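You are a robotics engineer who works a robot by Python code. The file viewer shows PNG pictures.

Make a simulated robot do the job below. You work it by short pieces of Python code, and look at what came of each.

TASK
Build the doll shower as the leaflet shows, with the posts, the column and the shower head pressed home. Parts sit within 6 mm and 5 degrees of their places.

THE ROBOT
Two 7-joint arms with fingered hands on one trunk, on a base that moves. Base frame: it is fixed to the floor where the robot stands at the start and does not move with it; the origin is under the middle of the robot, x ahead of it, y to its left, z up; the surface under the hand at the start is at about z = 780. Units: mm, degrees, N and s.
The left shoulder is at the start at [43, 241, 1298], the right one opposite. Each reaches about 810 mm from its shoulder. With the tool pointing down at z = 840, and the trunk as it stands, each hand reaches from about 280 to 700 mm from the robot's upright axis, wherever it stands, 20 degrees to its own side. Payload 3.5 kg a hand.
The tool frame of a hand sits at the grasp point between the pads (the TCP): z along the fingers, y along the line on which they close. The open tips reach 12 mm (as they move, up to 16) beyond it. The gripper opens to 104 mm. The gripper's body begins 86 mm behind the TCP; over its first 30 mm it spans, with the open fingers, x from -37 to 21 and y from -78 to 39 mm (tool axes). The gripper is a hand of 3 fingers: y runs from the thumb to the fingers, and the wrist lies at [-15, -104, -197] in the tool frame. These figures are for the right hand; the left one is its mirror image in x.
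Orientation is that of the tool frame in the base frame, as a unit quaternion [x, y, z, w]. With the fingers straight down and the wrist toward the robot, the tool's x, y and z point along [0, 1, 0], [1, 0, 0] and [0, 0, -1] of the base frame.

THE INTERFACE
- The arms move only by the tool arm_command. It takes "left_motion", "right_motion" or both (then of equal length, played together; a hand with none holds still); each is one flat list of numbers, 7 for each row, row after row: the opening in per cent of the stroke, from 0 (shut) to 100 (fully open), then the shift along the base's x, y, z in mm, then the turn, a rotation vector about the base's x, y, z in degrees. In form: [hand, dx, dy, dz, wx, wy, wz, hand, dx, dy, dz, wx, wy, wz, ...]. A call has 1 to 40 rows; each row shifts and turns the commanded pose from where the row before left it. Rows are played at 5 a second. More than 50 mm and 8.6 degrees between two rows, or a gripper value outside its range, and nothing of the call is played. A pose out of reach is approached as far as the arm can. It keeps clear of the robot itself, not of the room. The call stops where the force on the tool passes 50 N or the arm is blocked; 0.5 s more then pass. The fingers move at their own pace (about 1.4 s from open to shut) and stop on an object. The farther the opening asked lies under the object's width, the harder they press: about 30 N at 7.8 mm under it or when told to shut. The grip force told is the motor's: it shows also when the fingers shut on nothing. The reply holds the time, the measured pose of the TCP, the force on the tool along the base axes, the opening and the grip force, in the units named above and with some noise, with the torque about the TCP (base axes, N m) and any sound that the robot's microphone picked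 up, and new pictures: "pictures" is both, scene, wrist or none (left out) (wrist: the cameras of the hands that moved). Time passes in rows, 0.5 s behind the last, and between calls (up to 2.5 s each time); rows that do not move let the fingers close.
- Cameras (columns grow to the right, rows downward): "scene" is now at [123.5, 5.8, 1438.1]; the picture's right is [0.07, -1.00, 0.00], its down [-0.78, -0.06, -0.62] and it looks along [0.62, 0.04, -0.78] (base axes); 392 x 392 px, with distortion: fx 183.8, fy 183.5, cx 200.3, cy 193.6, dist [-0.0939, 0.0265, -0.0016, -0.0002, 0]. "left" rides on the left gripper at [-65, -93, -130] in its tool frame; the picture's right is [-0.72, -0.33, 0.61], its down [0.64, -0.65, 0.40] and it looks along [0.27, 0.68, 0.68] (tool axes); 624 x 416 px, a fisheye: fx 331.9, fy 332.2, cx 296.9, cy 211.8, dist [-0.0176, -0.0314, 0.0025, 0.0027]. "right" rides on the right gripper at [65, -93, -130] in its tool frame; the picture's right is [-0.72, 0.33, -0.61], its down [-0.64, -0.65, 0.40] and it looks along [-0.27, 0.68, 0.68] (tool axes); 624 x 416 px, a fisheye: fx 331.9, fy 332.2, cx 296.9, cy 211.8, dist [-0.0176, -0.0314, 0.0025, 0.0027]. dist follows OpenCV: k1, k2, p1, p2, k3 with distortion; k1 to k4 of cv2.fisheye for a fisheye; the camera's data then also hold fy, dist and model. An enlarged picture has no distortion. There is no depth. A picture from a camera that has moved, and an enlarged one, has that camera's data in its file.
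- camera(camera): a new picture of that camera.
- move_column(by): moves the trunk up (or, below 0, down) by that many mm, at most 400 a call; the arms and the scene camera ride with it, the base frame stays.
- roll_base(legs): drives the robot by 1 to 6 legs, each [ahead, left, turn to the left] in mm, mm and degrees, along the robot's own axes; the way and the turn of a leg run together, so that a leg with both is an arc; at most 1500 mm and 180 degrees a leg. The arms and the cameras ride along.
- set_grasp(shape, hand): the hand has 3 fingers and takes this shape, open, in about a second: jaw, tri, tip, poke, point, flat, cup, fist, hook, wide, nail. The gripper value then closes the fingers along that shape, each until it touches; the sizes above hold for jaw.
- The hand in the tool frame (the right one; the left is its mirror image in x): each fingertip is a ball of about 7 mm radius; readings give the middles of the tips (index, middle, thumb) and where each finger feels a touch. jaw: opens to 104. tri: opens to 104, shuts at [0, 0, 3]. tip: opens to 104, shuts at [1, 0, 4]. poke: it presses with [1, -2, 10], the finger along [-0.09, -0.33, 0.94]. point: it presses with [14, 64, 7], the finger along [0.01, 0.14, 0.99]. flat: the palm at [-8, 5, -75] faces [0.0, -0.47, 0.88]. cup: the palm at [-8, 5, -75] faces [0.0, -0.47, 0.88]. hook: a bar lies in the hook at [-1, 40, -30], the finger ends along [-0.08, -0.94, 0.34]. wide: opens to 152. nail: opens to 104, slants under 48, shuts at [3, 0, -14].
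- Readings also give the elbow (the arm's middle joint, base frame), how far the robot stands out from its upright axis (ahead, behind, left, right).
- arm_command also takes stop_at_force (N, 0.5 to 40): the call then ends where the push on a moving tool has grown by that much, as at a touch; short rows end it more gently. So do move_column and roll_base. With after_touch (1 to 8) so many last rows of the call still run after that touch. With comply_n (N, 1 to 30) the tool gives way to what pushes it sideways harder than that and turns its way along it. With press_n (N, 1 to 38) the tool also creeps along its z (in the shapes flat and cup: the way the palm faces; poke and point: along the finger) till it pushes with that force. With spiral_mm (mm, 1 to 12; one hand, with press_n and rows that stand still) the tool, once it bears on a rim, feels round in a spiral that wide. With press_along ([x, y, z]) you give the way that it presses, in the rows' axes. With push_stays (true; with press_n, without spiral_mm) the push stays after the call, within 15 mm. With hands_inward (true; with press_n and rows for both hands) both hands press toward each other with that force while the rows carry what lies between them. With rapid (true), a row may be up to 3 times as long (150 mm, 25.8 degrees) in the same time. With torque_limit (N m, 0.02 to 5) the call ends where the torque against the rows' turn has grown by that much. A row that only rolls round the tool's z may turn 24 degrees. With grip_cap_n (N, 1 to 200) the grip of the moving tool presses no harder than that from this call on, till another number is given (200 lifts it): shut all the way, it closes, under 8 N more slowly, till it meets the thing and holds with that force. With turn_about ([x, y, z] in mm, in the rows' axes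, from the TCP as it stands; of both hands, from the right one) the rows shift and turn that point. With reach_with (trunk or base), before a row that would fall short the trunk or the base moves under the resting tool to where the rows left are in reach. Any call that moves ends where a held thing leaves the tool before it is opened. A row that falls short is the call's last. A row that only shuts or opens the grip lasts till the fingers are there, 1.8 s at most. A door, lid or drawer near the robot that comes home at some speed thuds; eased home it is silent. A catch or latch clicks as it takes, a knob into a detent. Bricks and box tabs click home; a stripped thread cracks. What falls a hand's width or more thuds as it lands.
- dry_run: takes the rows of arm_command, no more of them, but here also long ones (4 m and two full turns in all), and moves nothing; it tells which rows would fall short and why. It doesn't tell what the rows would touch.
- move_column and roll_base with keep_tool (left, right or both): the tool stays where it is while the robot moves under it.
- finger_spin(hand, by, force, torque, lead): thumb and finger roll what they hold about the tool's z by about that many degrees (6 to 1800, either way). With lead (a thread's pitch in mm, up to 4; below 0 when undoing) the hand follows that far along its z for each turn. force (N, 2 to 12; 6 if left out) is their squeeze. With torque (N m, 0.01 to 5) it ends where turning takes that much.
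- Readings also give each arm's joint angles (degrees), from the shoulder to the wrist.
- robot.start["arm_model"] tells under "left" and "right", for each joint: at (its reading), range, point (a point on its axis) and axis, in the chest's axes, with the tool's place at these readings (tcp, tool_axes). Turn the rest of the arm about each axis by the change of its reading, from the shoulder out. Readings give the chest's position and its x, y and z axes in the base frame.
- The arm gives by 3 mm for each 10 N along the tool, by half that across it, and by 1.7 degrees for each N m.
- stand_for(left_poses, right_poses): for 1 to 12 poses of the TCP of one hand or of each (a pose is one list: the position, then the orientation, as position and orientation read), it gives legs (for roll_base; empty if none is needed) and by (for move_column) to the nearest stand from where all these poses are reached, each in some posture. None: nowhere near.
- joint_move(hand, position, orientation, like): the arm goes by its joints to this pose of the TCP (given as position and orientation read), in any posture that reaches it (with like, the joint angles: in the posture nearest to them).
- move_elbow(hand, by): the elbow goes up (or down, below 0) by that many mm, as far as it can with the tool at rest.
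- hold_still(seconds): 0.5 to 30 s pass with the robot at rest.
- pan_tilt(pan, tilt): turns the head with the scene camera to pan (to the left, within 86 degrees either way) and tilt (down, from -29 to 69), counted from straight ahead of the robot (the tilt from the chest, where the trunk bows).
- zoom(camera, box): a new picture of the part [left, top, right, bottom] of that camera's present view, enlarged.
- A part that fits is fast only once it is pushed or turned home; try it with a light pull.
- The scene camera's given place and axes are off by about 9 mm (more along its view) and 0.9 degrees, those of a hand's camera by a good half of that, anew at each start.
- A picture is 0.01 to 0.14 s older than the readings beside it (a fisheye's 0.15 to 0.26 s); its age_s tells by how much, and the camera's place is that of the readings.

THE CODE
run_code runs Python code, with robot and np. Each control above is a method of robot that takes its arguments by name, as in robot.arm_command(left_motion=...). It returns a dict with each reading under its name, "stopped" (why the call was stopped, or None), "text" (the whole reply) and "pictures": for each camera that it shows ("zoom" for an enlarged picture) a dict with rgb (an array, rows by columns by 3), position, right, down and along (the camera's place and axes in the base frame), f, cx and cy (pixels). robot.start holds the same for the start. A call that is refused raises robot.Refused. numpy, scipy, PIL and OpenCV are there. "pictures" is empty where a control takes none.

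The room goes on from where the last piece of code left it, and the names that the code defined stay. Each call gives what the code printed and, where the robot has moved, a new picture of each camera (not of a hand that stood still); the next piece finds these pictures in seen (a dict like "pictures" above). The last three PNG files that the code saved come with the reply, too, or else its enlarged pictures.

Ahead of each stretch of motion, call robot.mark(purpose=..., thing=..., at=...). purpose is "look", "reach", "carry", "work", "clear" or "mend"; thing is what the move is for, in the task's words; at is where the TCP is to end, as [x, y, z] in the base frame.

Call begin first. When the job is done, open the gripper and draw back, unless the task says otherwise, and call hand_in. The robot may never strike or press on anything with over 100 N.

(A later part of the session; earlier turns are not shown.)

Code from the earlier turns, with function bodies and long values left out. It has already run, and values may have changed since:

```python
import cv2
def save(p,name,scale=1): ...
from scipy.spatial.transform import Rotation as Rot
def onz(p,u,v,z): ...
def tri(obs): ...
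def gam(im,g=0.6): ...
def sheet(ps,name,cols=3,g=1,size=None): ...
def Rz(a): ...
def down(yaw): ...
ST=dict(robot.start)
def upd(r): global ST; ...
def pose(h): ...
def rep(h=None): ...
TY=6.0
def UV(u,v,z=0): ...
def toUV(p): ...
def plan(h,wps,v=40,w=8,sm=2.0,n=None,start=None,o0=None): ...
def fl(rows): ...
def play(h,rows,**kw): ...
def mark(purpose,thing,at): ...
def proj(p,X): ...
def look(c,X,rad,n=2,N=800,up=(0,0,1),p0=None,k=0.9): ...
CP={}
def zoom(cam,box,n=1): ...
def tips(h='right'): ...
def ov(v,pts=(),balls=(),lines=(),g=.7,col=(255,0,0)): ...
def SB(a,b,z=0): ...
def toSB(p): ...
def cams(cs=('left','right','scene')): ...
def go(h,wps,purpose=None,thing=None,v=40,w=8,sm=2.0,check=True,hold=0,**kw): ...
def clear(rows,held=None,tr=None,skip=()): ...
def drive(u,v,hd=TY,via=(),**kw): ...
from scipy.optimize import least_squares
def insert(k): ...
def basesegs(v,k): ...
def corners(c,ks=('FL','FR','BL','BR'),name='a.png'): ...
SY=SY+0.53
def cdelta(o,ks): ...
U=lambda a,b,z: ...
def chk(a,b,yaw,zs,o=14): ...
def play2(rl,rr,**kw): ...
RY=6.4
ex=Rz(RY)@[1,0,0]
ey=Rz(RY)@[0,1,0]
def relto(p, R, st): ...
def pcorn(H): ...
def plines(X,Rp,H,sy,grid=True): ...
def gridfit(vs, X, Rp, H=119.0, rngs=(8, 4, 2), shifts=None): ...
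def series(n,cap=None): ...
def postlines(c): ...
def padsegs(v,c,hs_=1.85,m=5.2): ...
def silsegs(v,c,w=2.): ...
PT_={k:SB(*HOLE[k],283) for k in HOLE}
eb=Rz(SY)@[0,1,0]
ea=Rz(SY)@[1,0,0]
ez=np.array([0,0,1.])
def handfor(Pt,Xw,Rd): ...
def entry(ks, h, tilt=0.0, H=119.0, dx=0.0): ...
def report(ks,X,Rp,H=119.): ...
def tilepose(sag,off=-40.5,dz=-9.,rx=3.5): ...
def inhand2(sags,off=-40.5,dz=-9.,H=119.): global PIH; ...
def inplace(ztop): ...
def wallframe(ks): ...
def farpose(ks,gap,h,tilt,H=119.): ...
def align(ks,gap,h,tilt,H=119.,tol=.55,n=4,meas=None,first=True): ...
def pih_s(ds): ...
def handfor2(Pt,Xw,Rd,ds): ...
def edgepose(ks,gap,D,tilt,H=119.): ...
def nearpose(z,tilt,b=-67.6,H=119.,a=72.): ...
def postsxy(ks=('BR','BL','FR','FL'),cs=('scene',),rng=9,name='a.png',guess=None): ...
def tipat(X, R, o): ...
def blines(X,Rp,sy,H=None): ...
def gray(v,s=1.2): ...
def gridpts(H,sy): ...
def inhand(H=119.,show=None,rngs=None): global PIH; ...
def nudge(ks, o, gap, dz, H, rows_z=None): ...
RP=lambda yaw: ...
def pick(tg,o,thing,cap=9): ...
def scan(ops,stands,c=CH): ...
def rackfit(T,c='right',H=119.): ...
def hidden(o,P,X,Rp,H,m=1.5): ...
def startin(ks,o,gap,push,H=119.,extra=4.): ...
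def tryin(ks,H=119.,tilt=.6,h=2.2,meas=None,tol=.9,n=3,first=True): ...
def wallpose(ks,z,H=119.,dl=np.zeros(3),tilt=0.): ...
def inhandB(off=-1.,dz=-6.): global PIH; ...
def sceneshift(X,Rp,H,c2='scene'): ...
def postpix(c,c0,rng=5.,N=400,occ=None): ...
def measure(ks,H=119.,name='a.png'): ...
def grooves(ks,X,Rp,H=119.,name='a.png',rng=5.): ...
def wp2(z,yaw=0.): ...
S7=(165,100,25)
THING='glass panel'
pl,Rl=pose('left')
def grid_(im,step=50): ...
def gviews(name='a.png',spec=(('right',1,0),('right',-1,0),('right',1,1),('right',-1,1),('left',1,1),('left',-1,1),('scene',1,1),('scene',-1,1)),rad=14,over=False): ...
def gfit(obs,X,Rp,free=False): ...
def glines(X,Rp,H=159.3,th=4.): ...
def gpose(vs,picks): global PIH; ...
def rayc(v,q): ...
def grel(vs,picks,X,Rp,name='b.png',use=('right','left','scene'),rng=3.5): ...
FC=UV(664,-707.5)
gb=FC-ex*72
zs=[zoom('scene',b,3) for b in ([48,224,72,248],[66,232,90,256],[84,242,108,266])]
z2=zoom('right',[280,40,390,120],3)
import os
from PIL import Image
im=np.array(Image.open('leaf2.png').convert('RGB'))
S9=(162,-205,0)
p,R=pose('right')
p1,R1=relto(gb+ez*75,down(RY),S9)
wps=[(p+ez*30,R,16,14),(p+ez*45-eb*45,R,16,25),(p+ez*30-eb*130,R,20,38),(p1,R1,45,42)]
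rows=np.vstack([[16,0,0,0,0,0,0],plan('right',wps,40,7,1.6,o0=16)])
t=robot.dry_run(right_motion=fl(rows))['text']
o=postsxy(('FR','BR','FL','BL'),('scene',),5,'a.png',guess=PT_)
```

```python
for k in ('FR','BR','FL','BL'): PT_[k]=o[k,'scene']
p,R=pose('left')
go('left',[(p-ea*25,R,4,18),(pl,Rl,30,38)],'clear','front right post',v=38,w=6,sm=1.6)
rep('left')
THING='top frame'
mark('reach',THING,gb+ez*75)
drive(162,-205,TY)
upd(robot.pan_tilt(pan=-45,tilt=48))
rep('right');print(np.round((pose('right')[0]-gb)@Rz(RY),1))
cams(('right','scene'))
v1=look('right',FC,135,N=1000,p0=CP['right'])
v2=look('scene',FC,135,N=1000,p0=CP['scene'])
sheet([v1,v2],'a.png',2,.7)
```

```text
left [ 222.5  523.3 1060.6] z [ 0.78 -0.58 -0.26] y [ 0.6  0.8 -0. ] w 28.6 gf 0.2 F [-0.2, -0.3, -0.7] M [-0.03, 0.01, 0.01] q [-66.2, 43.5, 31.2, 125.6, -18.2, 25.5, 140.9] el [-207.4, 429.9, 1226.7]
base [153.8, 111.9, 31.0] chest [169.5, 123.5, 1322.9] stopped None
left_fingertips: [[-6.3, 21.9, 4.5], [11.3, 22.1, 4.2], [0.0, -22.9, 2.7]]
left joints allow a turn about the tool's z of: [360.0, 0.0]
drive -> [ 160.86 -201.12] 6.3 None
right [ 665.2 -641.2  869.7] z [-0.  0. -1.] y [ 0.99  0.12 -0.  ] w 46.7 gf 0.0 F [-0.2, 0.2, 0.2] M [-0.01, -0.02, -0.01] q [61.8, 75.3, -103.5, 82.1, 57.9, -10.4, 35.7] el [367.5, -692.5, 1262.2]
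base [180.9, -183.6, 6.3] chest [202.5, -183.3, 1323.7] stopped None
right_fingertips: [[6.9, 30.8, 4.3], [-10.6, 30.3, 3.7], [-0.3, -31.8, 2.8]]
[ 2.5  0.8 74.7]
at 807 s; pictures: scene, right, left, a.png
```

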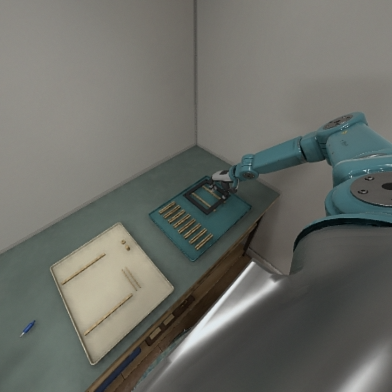

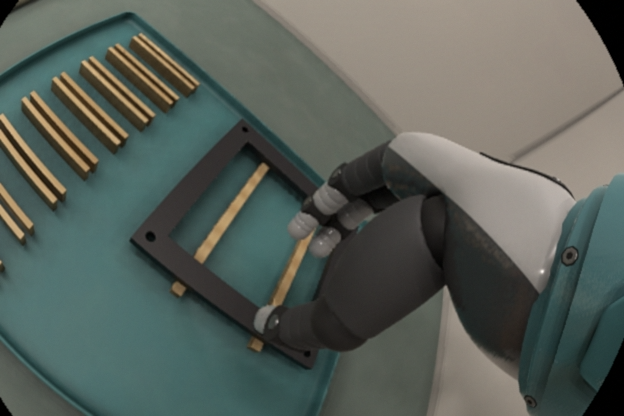

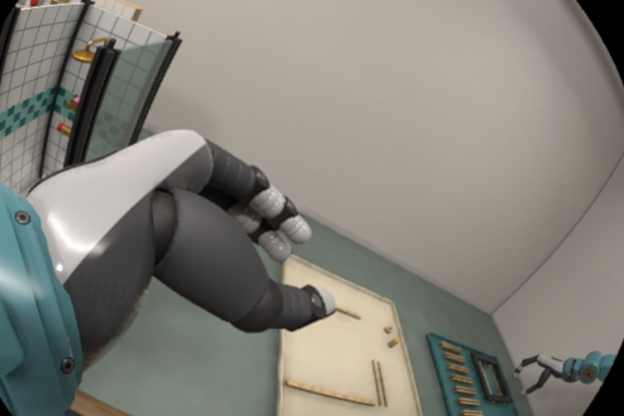

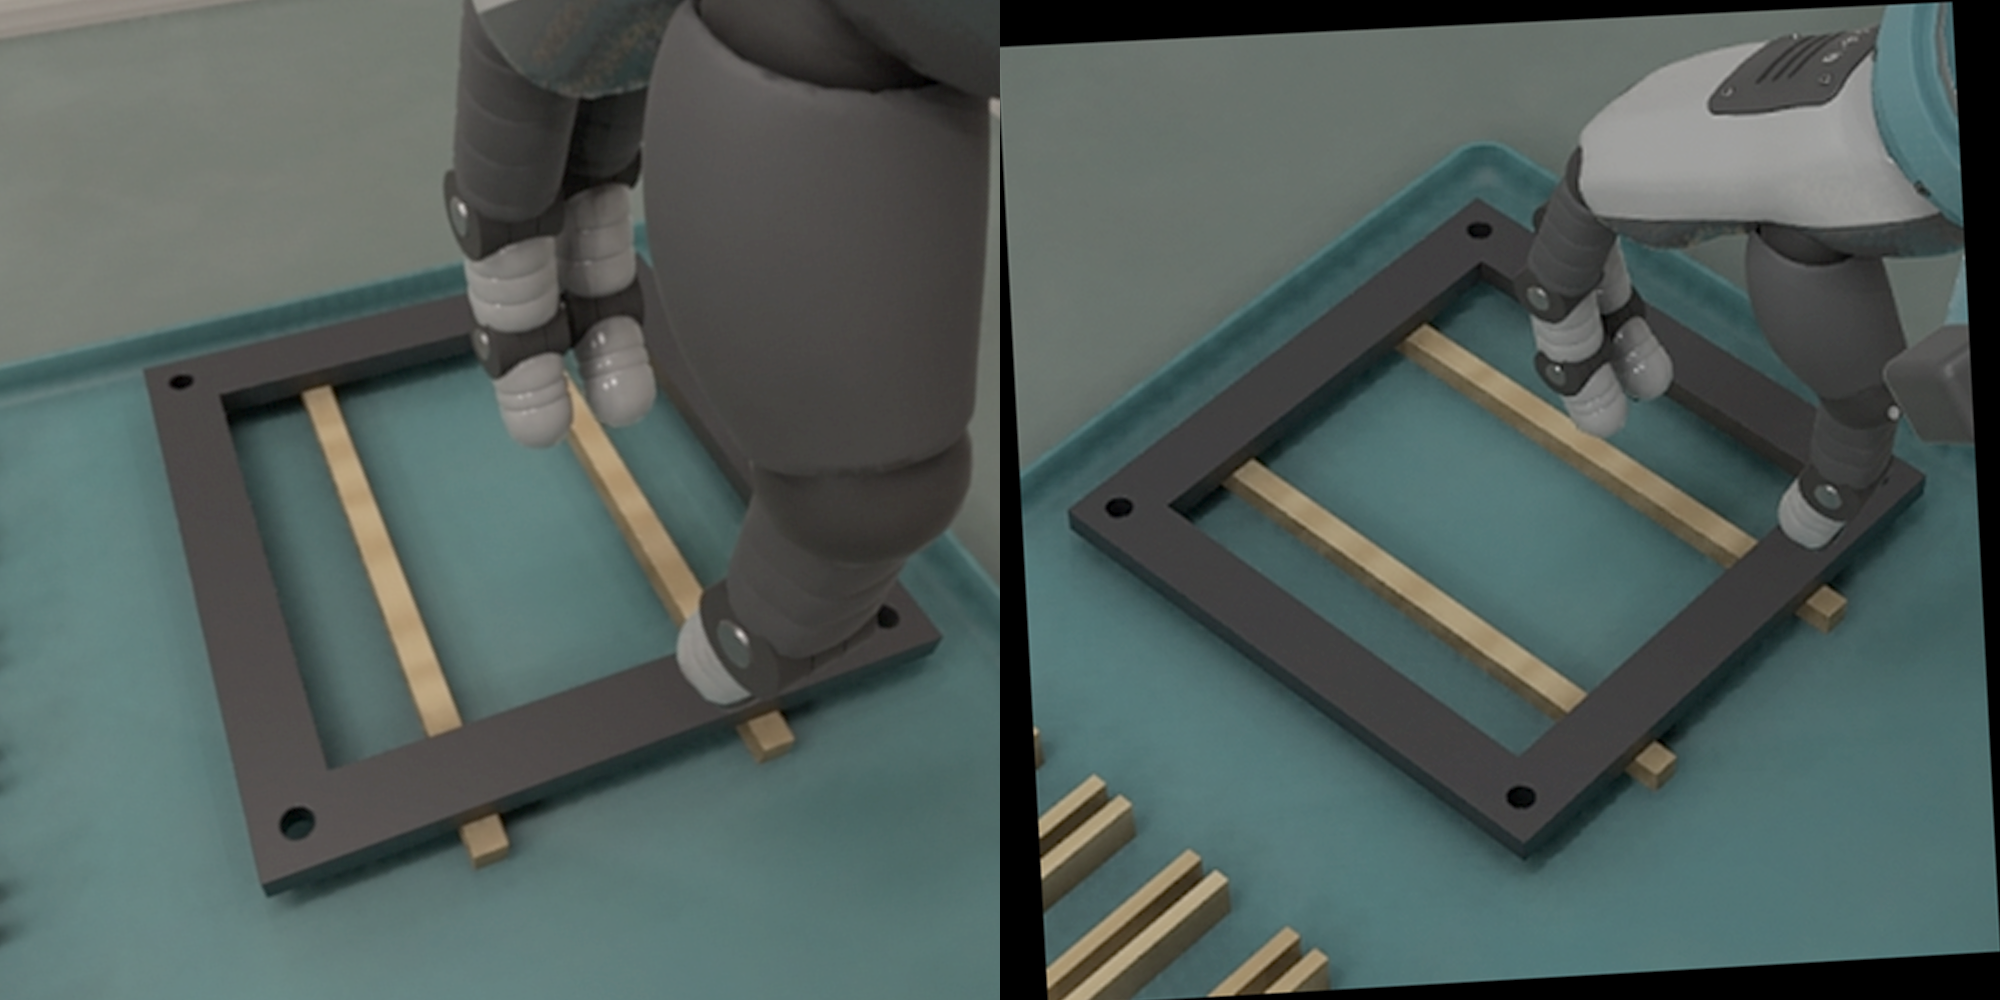

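```python
SG={'BL':(1,1),'BR':(1,-1),'FL':(-1,1),'FR':(-1,-1)}
def fpt(kind,k,d):
    s=np.array(SG[k]);h={'h':72,'o':d[0],'i':d[1],'b':d[0]}[kind];return np.r_[s*h,-d[2] if kind=='b' else 0]
def ffit(obs,X,Rf,d=(82,62,7),free=False,sc=4.):
    def res(x):
        R_=Rot.from_rotvec(np.radians(x[3:6])).as_matrix()@Rf;dd=np.array(d)+(x[6:9] if free else 0)
        return np.r_[np.concatenate([(proj(v,X+x[:3]+R_@fpt(kd,k,dd))[0]-q)/sc for v,kd,k,q in obs]),x*.003]
    s=least_squares(res,np.zeros(9));X=X+s.x[:3];Rf=Rot.from_rotvec(np.radians(s.x[3:6])).as_matrix()@Rf
    ffit.info=('dims',np.round(np.array(d)+s.x[6:],2),'res',round(np.abs(s.fun[:-9]).max(),2));return X,Rf
o1=[(v1,'h','BL',(181,381)),(v1,'h','FL',(297,822)),(v1,'h','FR',(886,617)),(v1,'o','BL',(144,371)),(v1,'o','FL',(263,885)),(v1,'o','FR',(942,636)),(v1,'i','BL',(221,395)),(v1,'i','FL',(329,769)),(v1,'b','FL',(268,897)),(v1,'b','FR',(935,653))]
o2=[(v2,'h','BL',(119,507)),(v2,'h','FL',(521,796)),(v2,'h','BR',(479,230)),(v2,'o','BL',(69,511)),(v2,'o','FL',(525,845)),(v2,'o','FR',(925,475)),(v2,'o','BR',(479,198)),(v2,'i','BL',(168,505)),(v2,'i','FL',(521,755)),(v2,'i','BR',(480,262)),(v2,'b','BL',(70,527)),(v2,'b','FL',(524,861)),(v2,'b','FR',(924,492))]
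for ob in (o1,o2,o1+o2):
    X,Rf=ffit(ob,FC+ez*3,Rz(RY),free=True);print(np.round(toUV(X),1),np.round(np.degrees(Rot.from_matrix(Rf).as_rotvec()),2),ffit.info)
print(np.round(toUV(tri([(v1,477,868),(v2,653,790)])[0]),1) if False else '')
for v,q in ((v1,(477,868)),(v1,(762,763)),(v2,(653,790)),(v2,(825,632))): print(np.round(toUV(onz(v,*q,783.)),1))
```

```text
[ 664.4 -707.3  799.4] [0.02 0.11 6.  ] ('dims', array([81.58, 62.56,  7.14]), 'res', np.float64(0.44))
[ 664.3 -707.6  797.5] [ 0.05 -0.09  6.07] ('dims', array([81.91, 62.81,  7.1 ]), 'res', np.float64(0.61))
[ 664.4 -707.4  798.5] [0.01 0.16 6.01] ('dims', array([81.75, 62.68,  7.35]), 'res', np.float64(1.23))

[ 576.5 -668.7  783. ]
[ 575.9 -739.3  783. ]
[ 575.9 -667.8  783. ]
[ 575.4 -738.1  783. ]
at 807 s; pictures: none, as the robot has not moved
```

```python
FD=(81.75,62.5,7.2)
XF=UV(664.4,-707.4);XF[2]=798.6;RF=Rz(6.0)
tg=XF+RF@[-71.8,1.,0];tg[2]=798.3
go('right',[(tg+ez*18,down(6.0),38)],'reach',THING,v=18,w=4,sm=1.)
pick(tg,38,THING,18)
print(np.round((pose('right')[0]-tg)@RF,1),np.round((tips('right')-tg)@RF,1))
cams(('right','scene'))
def flines(X,Rf):
    L=[];t=np.linspace(0,2*np.pi,25)
    for h,z in ((FD[0],0),(FD[1],0),(FD[0],-FD[2])): L.append(np.array([[h,h,z],[h,-h,z],[-h,-h,z],[-h,h,z],[h,h,z]])@Rf.T+X)
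    for k in SG: L.append((np.c_[3.75*np.cos(t),3.75*np.sin(t),0*t]+np.r_[np.array(SG[k])*72,0])@Rf.T+X)
    return L
v1=look('right',XF-ex*20,125,N=1000,p0=CP['right'])
v2=look('scene',tg,45,N=1000,p0=CP['scene'])
sheet([ov(v1,lines=flines(XF,RF)),gam(v2['rgb'],.7)],'a.png',2)
```

```text
right [ 663.8 -641.4  796.6] z [ 0.  0. -1.] y [0.99 0.1  0.  ] w 13.9 gf 18.5 F [0.3, -0.3, -0.4] M [0.0, 0.01, -0.02] q [45.7, 65.1, -92.9, 67.4, 47.5, -4.0, 44.1] el [380.8, -673.7, 1210.1]
base [180.9, -183.6, 6.3] chest [202.5, -183.2, 1323.7] stopped None
left_mean force: [0.3, -0.01, -0.17]
right_mean force: [0.1, 0.21, 0.24]
right_fingertips: [[5.9, 11.4, 4.3], [-10.9, 11.7, 3.6], [-0.2, -16.9, 3.3]]
right_touch: [[6.1, 6.4, 3.9], [-11.1, 7.1, 3.7], [-0.7, -12.0, 3.8]]
right joints allow a turn about the tool's z of: [0.0, 0.0]
[ 0.5 -0.9 -1.7] [[ 11.9   5.   -6. ]
 [ 12.2 -11.8  -5.3]
 [-16.4  -1.   -5. ]]
at 812 s; pictures: scene, right, a.png
```

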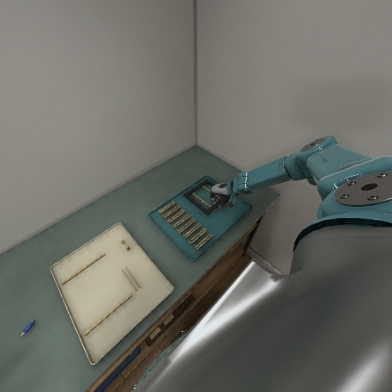

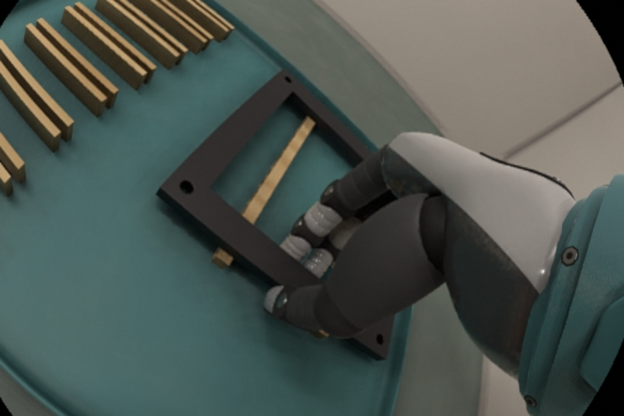

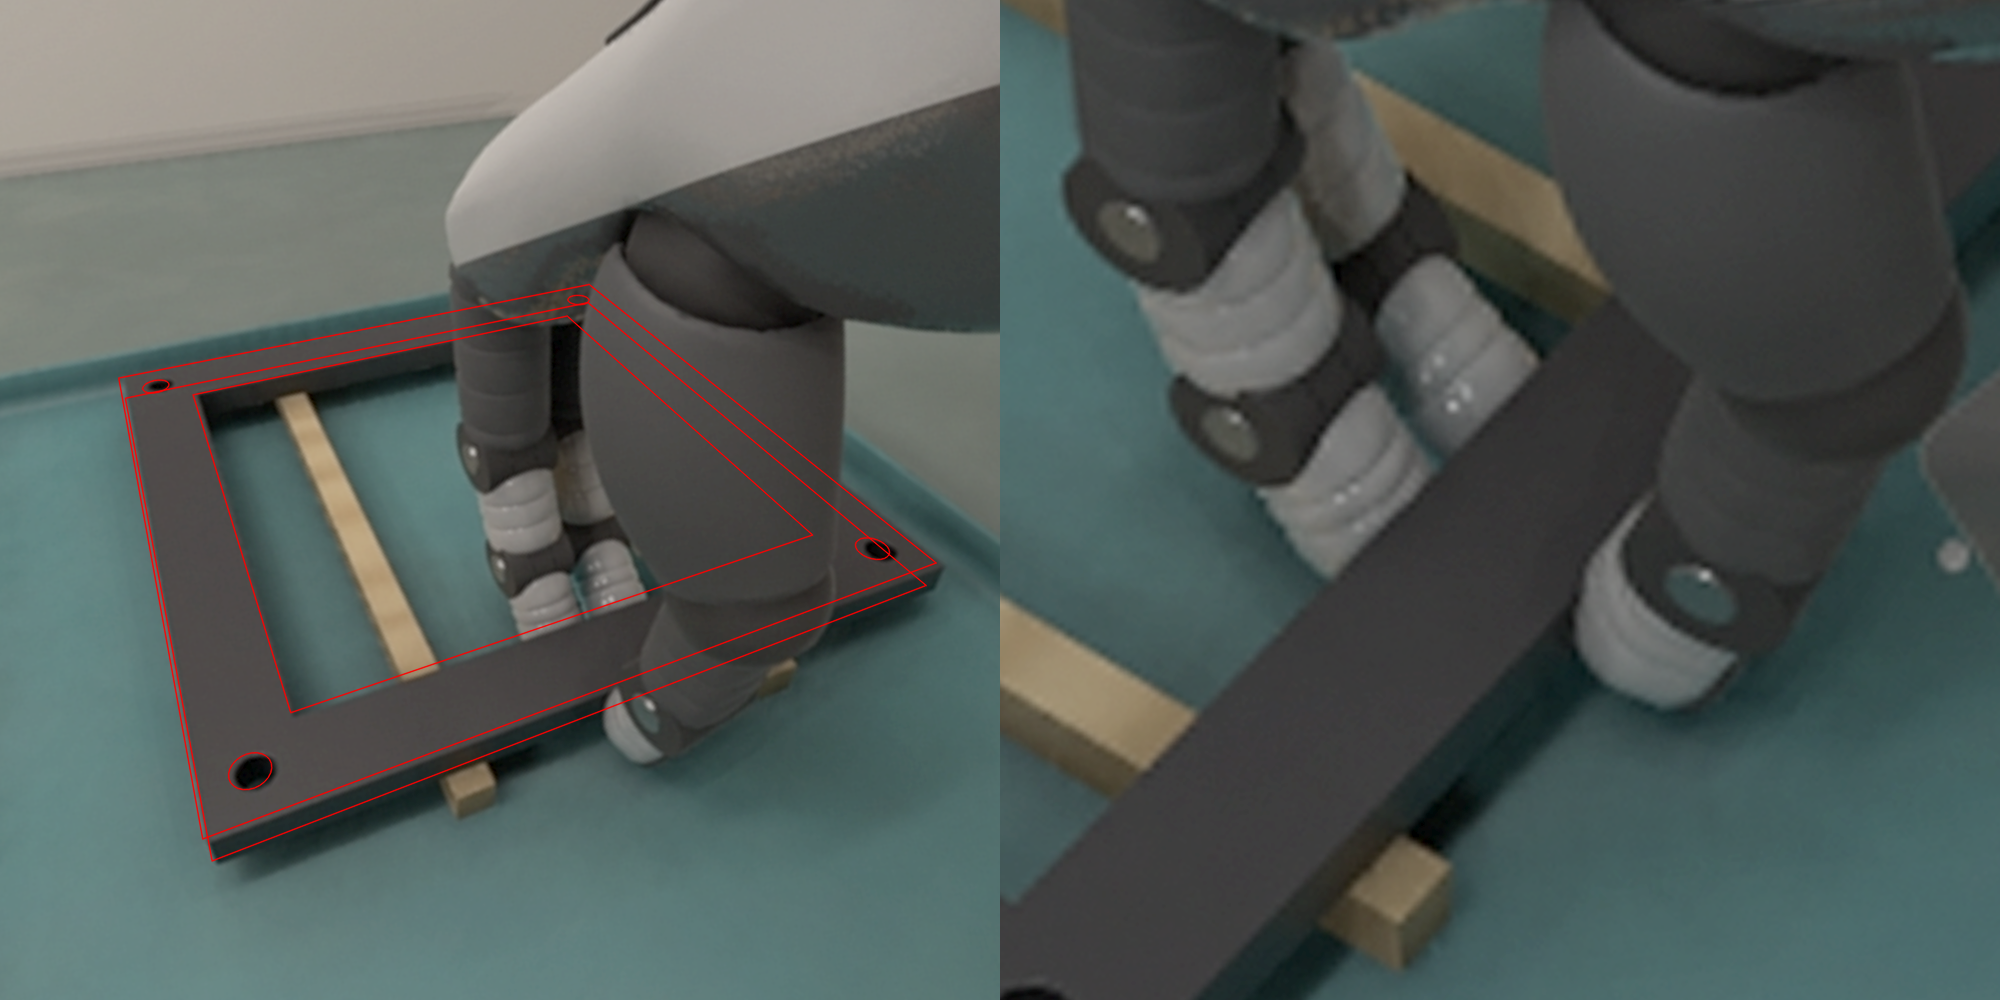

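```python
p,R=pose('right');FIH=((XF-p)@R,R.T@RF)
mark('carry',THING,p+ez*30)
play('right',[[0,0,0,z,0,0,0] for z in (3,6,8,8,5,0)])
rep('right')
cams(('right','scene'))
p,R=pose('right');X,Rf=p+R@FIH[0],R@FIH[1]
v1=look('right',X-ex*20,125,N=1000,p0=CP['right'])
v2=look('scene',X,135,N=1000,p0=CP['scene'])
sheet([ov(v1,lines=flines(X,Rf)),ov(v2,lines=flines(X,Rf))],'a.png',2)
```

```text
right [ 663.5 -641.2  829.4] z [ 0. -0. -1.] y [0.99 0.1  0.  ] w 13.1 gf 18.2 F [0.4, 0.5, -1.3] M [0.01, 0.04, 0.02] q [49.1, 70.1, -93.5, 74.9, 48.6, -7.8, 43.2] el [370.6, -681.9, 1231.0]
base [180.9, -183.6, 6.3] chest [202.6, -183.3, 1323.7] stopped None
right_fingertips: [[7.1, 11.2, 3.5], [-10.9, 11.7, 3.6], [-0.2, -16.9, 3.3]]
right_touch: [[7.3, 7.1, 3.9], [-11.0, 6.9, 4.2], [0.3, -11.8, 2.8]]
right joints allow a turn about the tool's z of: [0.0, 0.0]
at 813 s; pictures: scene, right, a.png
```

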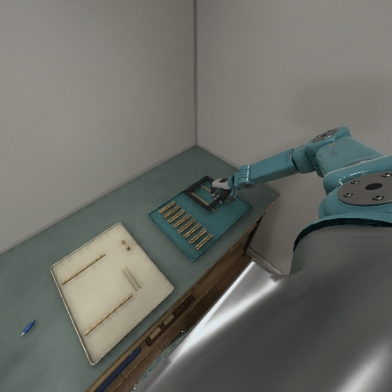

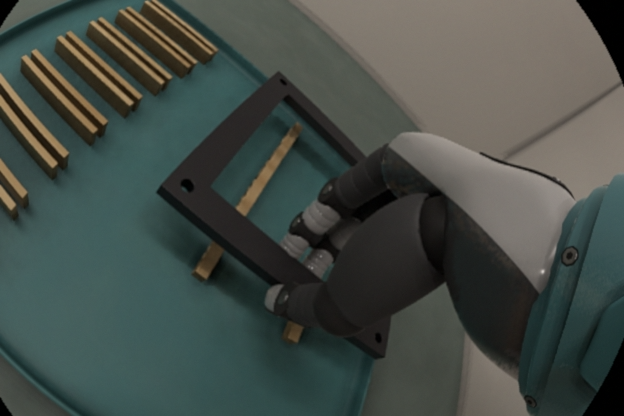

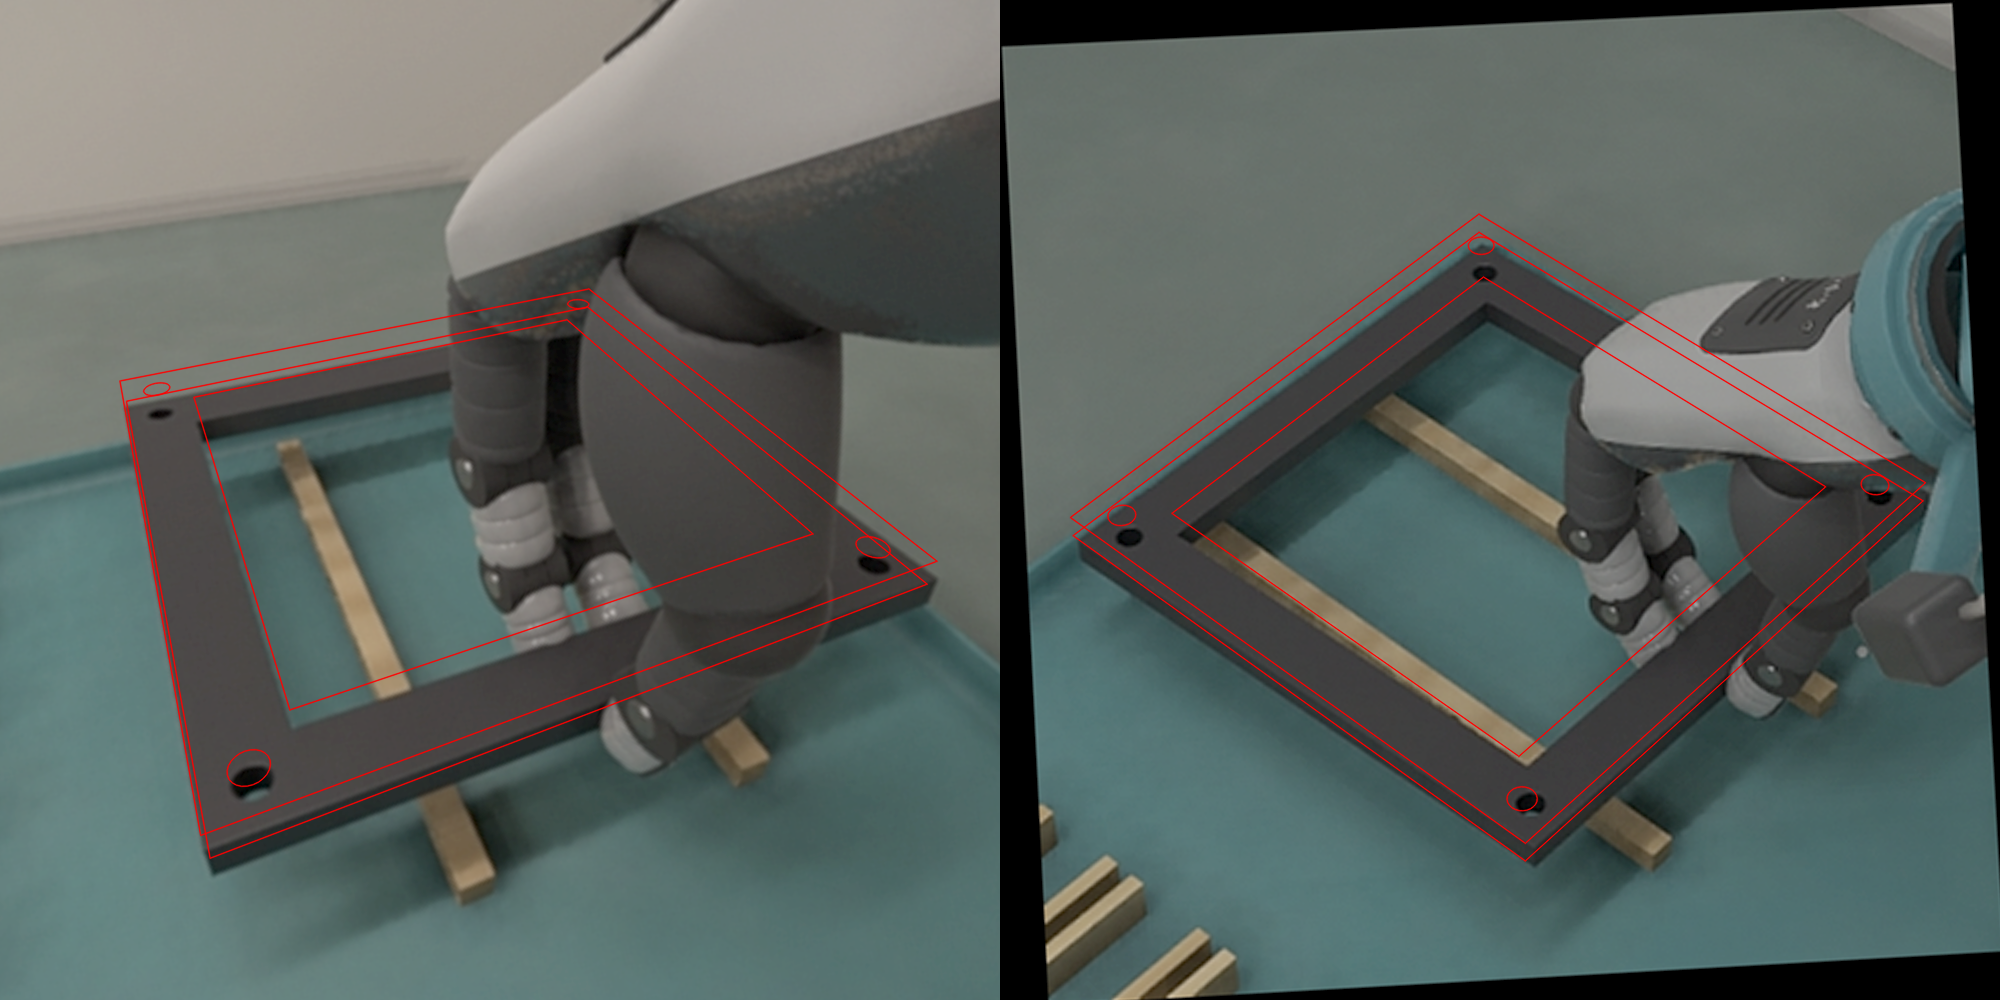

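```python
def setfih(X,Rf):
    global FIH
    p,R=pose('right');FIH=((X-p)@R,R.T@Rf)
    print('frame in hand',np.round(FIH[0],1),np.round(np.degrees(Rot.from_matrix(down(0)@FIH[1]).as_rotvec()),2),ffit.info,'t',ST['clock'])
ob=[(v1,'h','BL',(160,413)),(v1,'h','FL',(250,780)),(v1,'h','FR',(873,565)),(v1,'o','BL',(125,406)),(v1,'o','FL',(207,850)),(v1,'o','FR',(937,579)),(v1,'i','BL',(197,421)),(v1,'i','FL',(292,728)),(v1,'b','FL',(213,875)),(v1,'b','FR',(927,603))]
X,Rf=ffit(ob,X,Rf,FD);setfih(X,Rf)
def fhand(Xw,Rw):
    Rh=Rw@FIH[1].T;return Xw-Rh@FIH[0],Rh
pH,RH=fhand(SB(.8,-.2,292+7.2+40),Rz(SY+90))
p,R=pose('right')
p1,R1=relto(pH,RH,S7)
print(toSB(pH),toUV(p1))
wps=[(p+ez*60+ey*10,R,0,22),(p1,R1,0,38)]
rows=plan('right',wps,38,5,3)
t=robot.dry_run(right_motion=fl(rows))['text'];print(len(rows),t)
print([np.round(toUV(a+b@FIH[0])).tolist() for a,b in plan.tr[::3]],toUV(pose('left')[0]))
```

```text
frame in hand [ 0.4 69.2  4. ] [1.17 2.42 0.42] ('dims', array([81.75, 62.5 ,  7.2 ]), 'res', np.float64(0.77)) t 813.3
[  0.69 -69.47 340.27] [ 635.51 -200.4  1143.72]
21 every row is in reach
right fingertips at the last pose, as now bent (base frame): [[650.0, -120.0, 1140.0], [668.0, -125.0, 1139.0], [648.0, -149.0, 1139.0]]
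[[662.0, -706.0, 830.0], [663.0, -689.0, 877.0], [668.0, -597.0, 930.0], [672.0, -483.0, 982.0], [672.0, -371.0, 1033.0], [670.0, -261.0, 1084.0], [666.0, -162.0, 1131.0]] [ 432.16  112.84 1060.9 ]
at 813 s; pictures: scene
```

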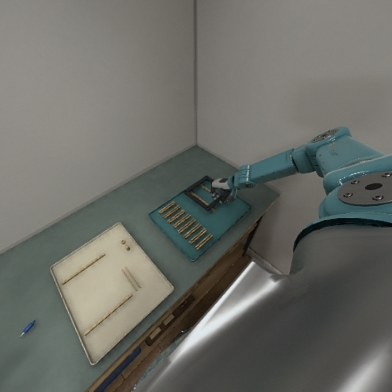

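```python
mark('carry',THING,pH)
r=play('right',rows)
print(ST['right_grip_width'],ST.get('right_touch'))
cams(('right','left'))
p,R=pose('right');X,Rf=p+R@FIH[0],R@FIH[1]
v1=look('right',X-Rf[:,0]*20,125,N=1000,p0=CP['right'])
v2=look('left',X,125,N=1000,p0=CP['left'])
sheet([ov(v1,lines=flines(X,Rf)),ov(v2,lines=flines(X,Rf))],'a.png',2)
```

```text
12.5 [[6.1, 8.0, 4.5], [-11.8, 7.0, 3.2], [-0.2, -12.1, 2.4]]
at 818 s; pictures: scene, right, a.png
```

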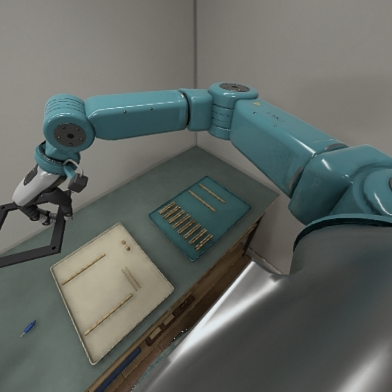

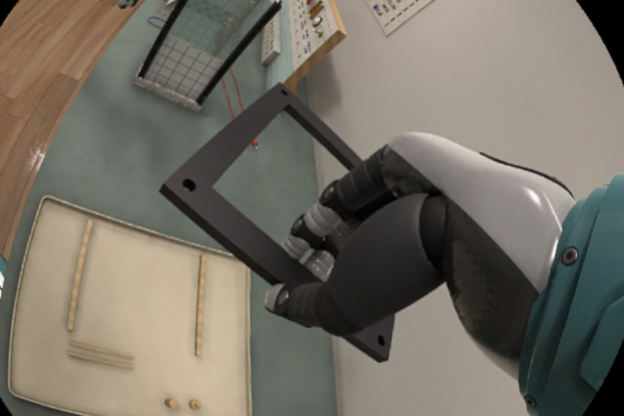

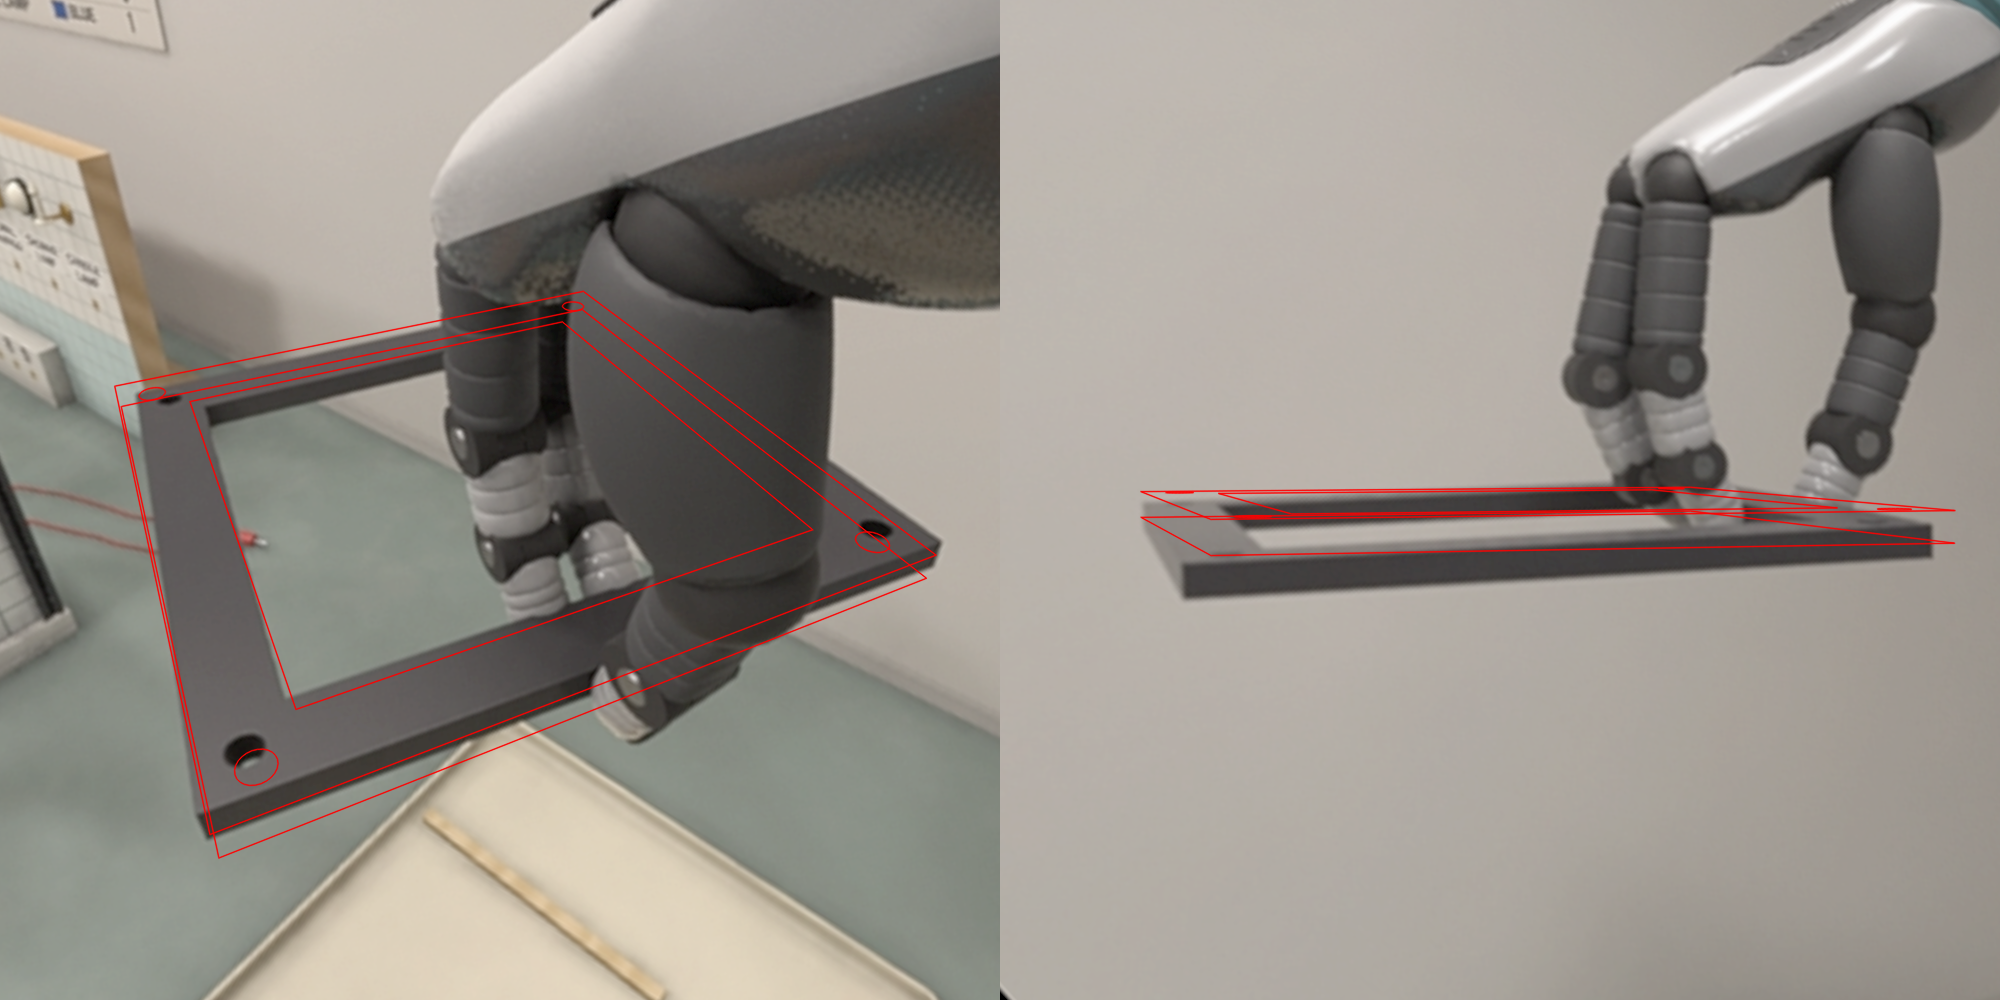

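```python
ob=[(v1,'h','BL',(168,399)),(v1,'h','FL',(244,751)),(v1,'h','FR',(875,529)),(v1,'o','BL',(135,393)),(v1,'o','FL',(196,815)),(v1,'o','FR',(941,541)),(v1,'i','BL',(205,406)),(v1,'i','FL',(286,698)),(v1,'b','FL',(208,839)),(v1,'b','FR',(934,564))]
X,Rf=ffit(ob,X,Rf,FD);setfih(X,Rf)
print(ST['right_fingertips'],ST['right_moment'],ST['right_finger_force'])
p,R=pose('right')
print('bar centre in tool',np.round(FIH[0]+FIH[1]@[-72,0,-3.6],1))
print('contacts in frame coords',np.round((np.array(ST['right_touch'])-FIH[0])@FIH[1],1))
print('hole heights',{k:np.round(toSB(X+Rf@fpt('h',k,FD))[2]-7.2-292,1) for k in SG})
sheet([look('right',p,30,N=800,p0=CP['right']),look('left',p,30,N=800,p0=CP['left'])],'a.png',2,.7)
```

```text
frame in hand [-1.1 71.1  4.4] [-1.16  4.36 -1.69] ('dims', array([81.75, 62.5 ,  7.2 ]), 'res', np.float64(0.35)) t 817.9
[[5.6, 12.2, 4.5], [-12.4, 11.6, 4.7], [-0.2, -16.9, 3.3]] [-0.09, 0.01, 0.02] 18.0
bar centre in tool [ 1.1 -0.9  2.6]
contacts in frame coords [[-63.1   5.3  -4.7]
 [-63.6 -12.6  -3.9]
 [-83.1  -1.6  -4.3]]
hole heights {'BL': np.float64(32.9), 'BR': np.float64(39.1), 'FL': np.float64(37.6), 'FR': np.float64(43.8)}
at 818 s; pictures: a.png
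```

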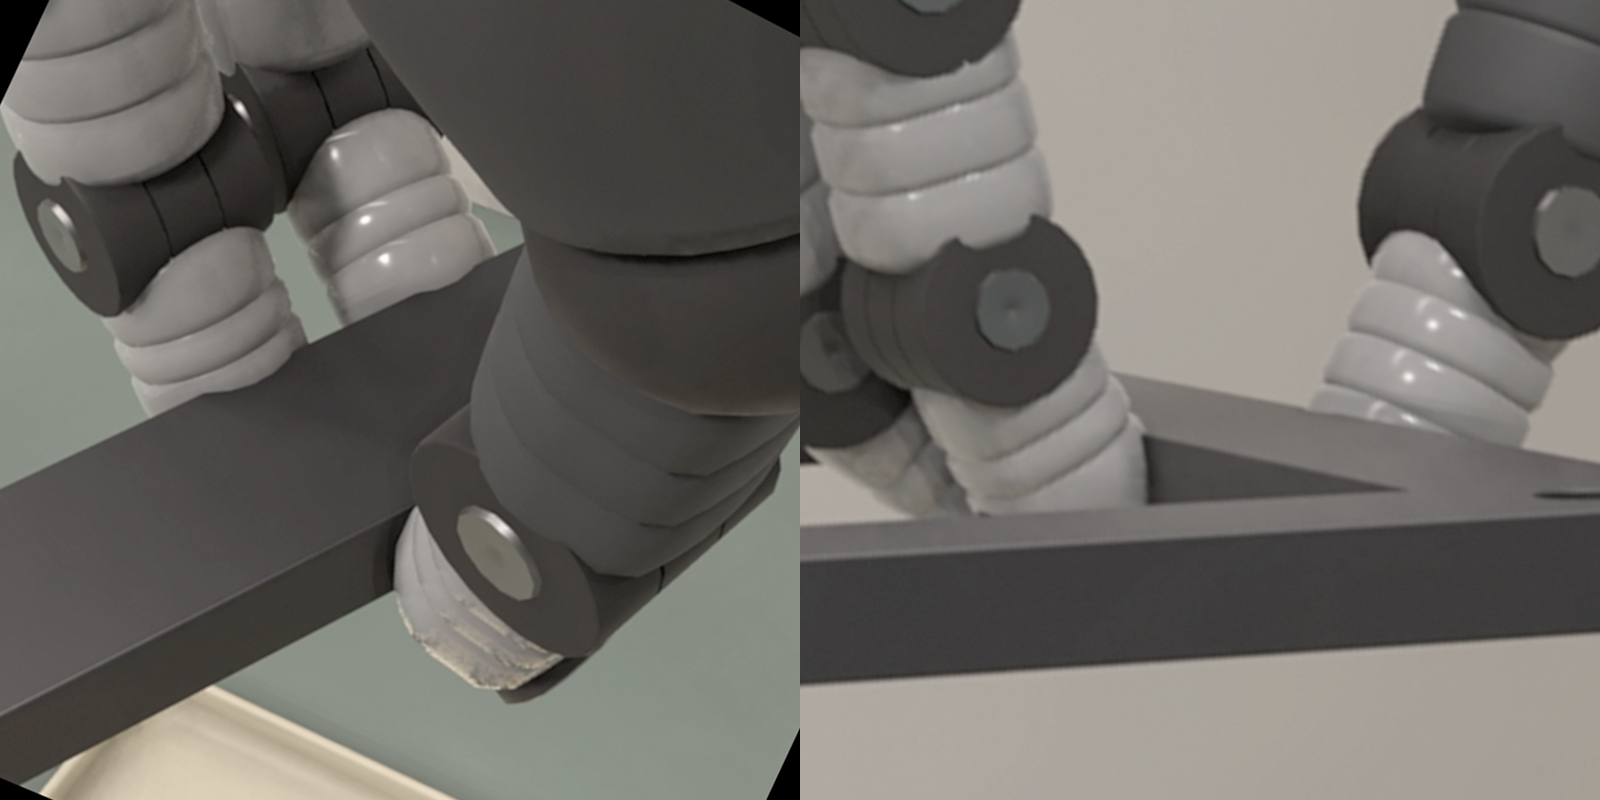

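```python
mark('carry',THING,pH)
drive(165,100,TY+25)
upd(robot.pan_tilt(pan=0,tilt=38))
rep('right');print(toSB(pose('right')[0]))
cams(('right','scene','left'))
p,R=pose('right');X,Rf=p+R@FIH[0],R@FIH[1]
v1=look('right',X-Rf[:,0]*20,125,N=1000,p0=CP['right'])
v2=look('scene',X,130,N=1000,p0=CP['scene'])
v3=look('left',X-ez*20,125,N=1000,p0=CP['left'])
sheet([v1,v2],'a.png',2,.7);save(ov(v3,lines=flines(X,Rf)),'b.png')
```

```text
drive -> [168.16  93.13] 31.2 None
right [ 559.4  356.1 1143.3] z [ 0.01  0.04 -1.  ] y [-0.09  0.99  0.04] w 12.4 gf 17.8 F [-0.6, -0.1, -0.7] M [-0.03, -0.01, 0.01] q [89.5, 28.4, -83.4, 99.6, 81.7, -56.4, 7.8] el [612.3, -31.4, 1311.2]
base [157.5, 110.4, 31.2] chest [172.0, 118.6, 1325.1] stopped None
right_fingertips: [[5.8, 11.6, 3.4], [-12.4, 11.6, 4.7], [-1.3, -16.6, 2.8]]
right_touch: [[6.4, 6.9, 3.6], [-12.1, 7.2, 3.3], [-0.8, -11.8, 3.4]]
[ -1.62 -73.22 339.85]
at 822 s; pictures: scene, right, left, a.png, b.png
```

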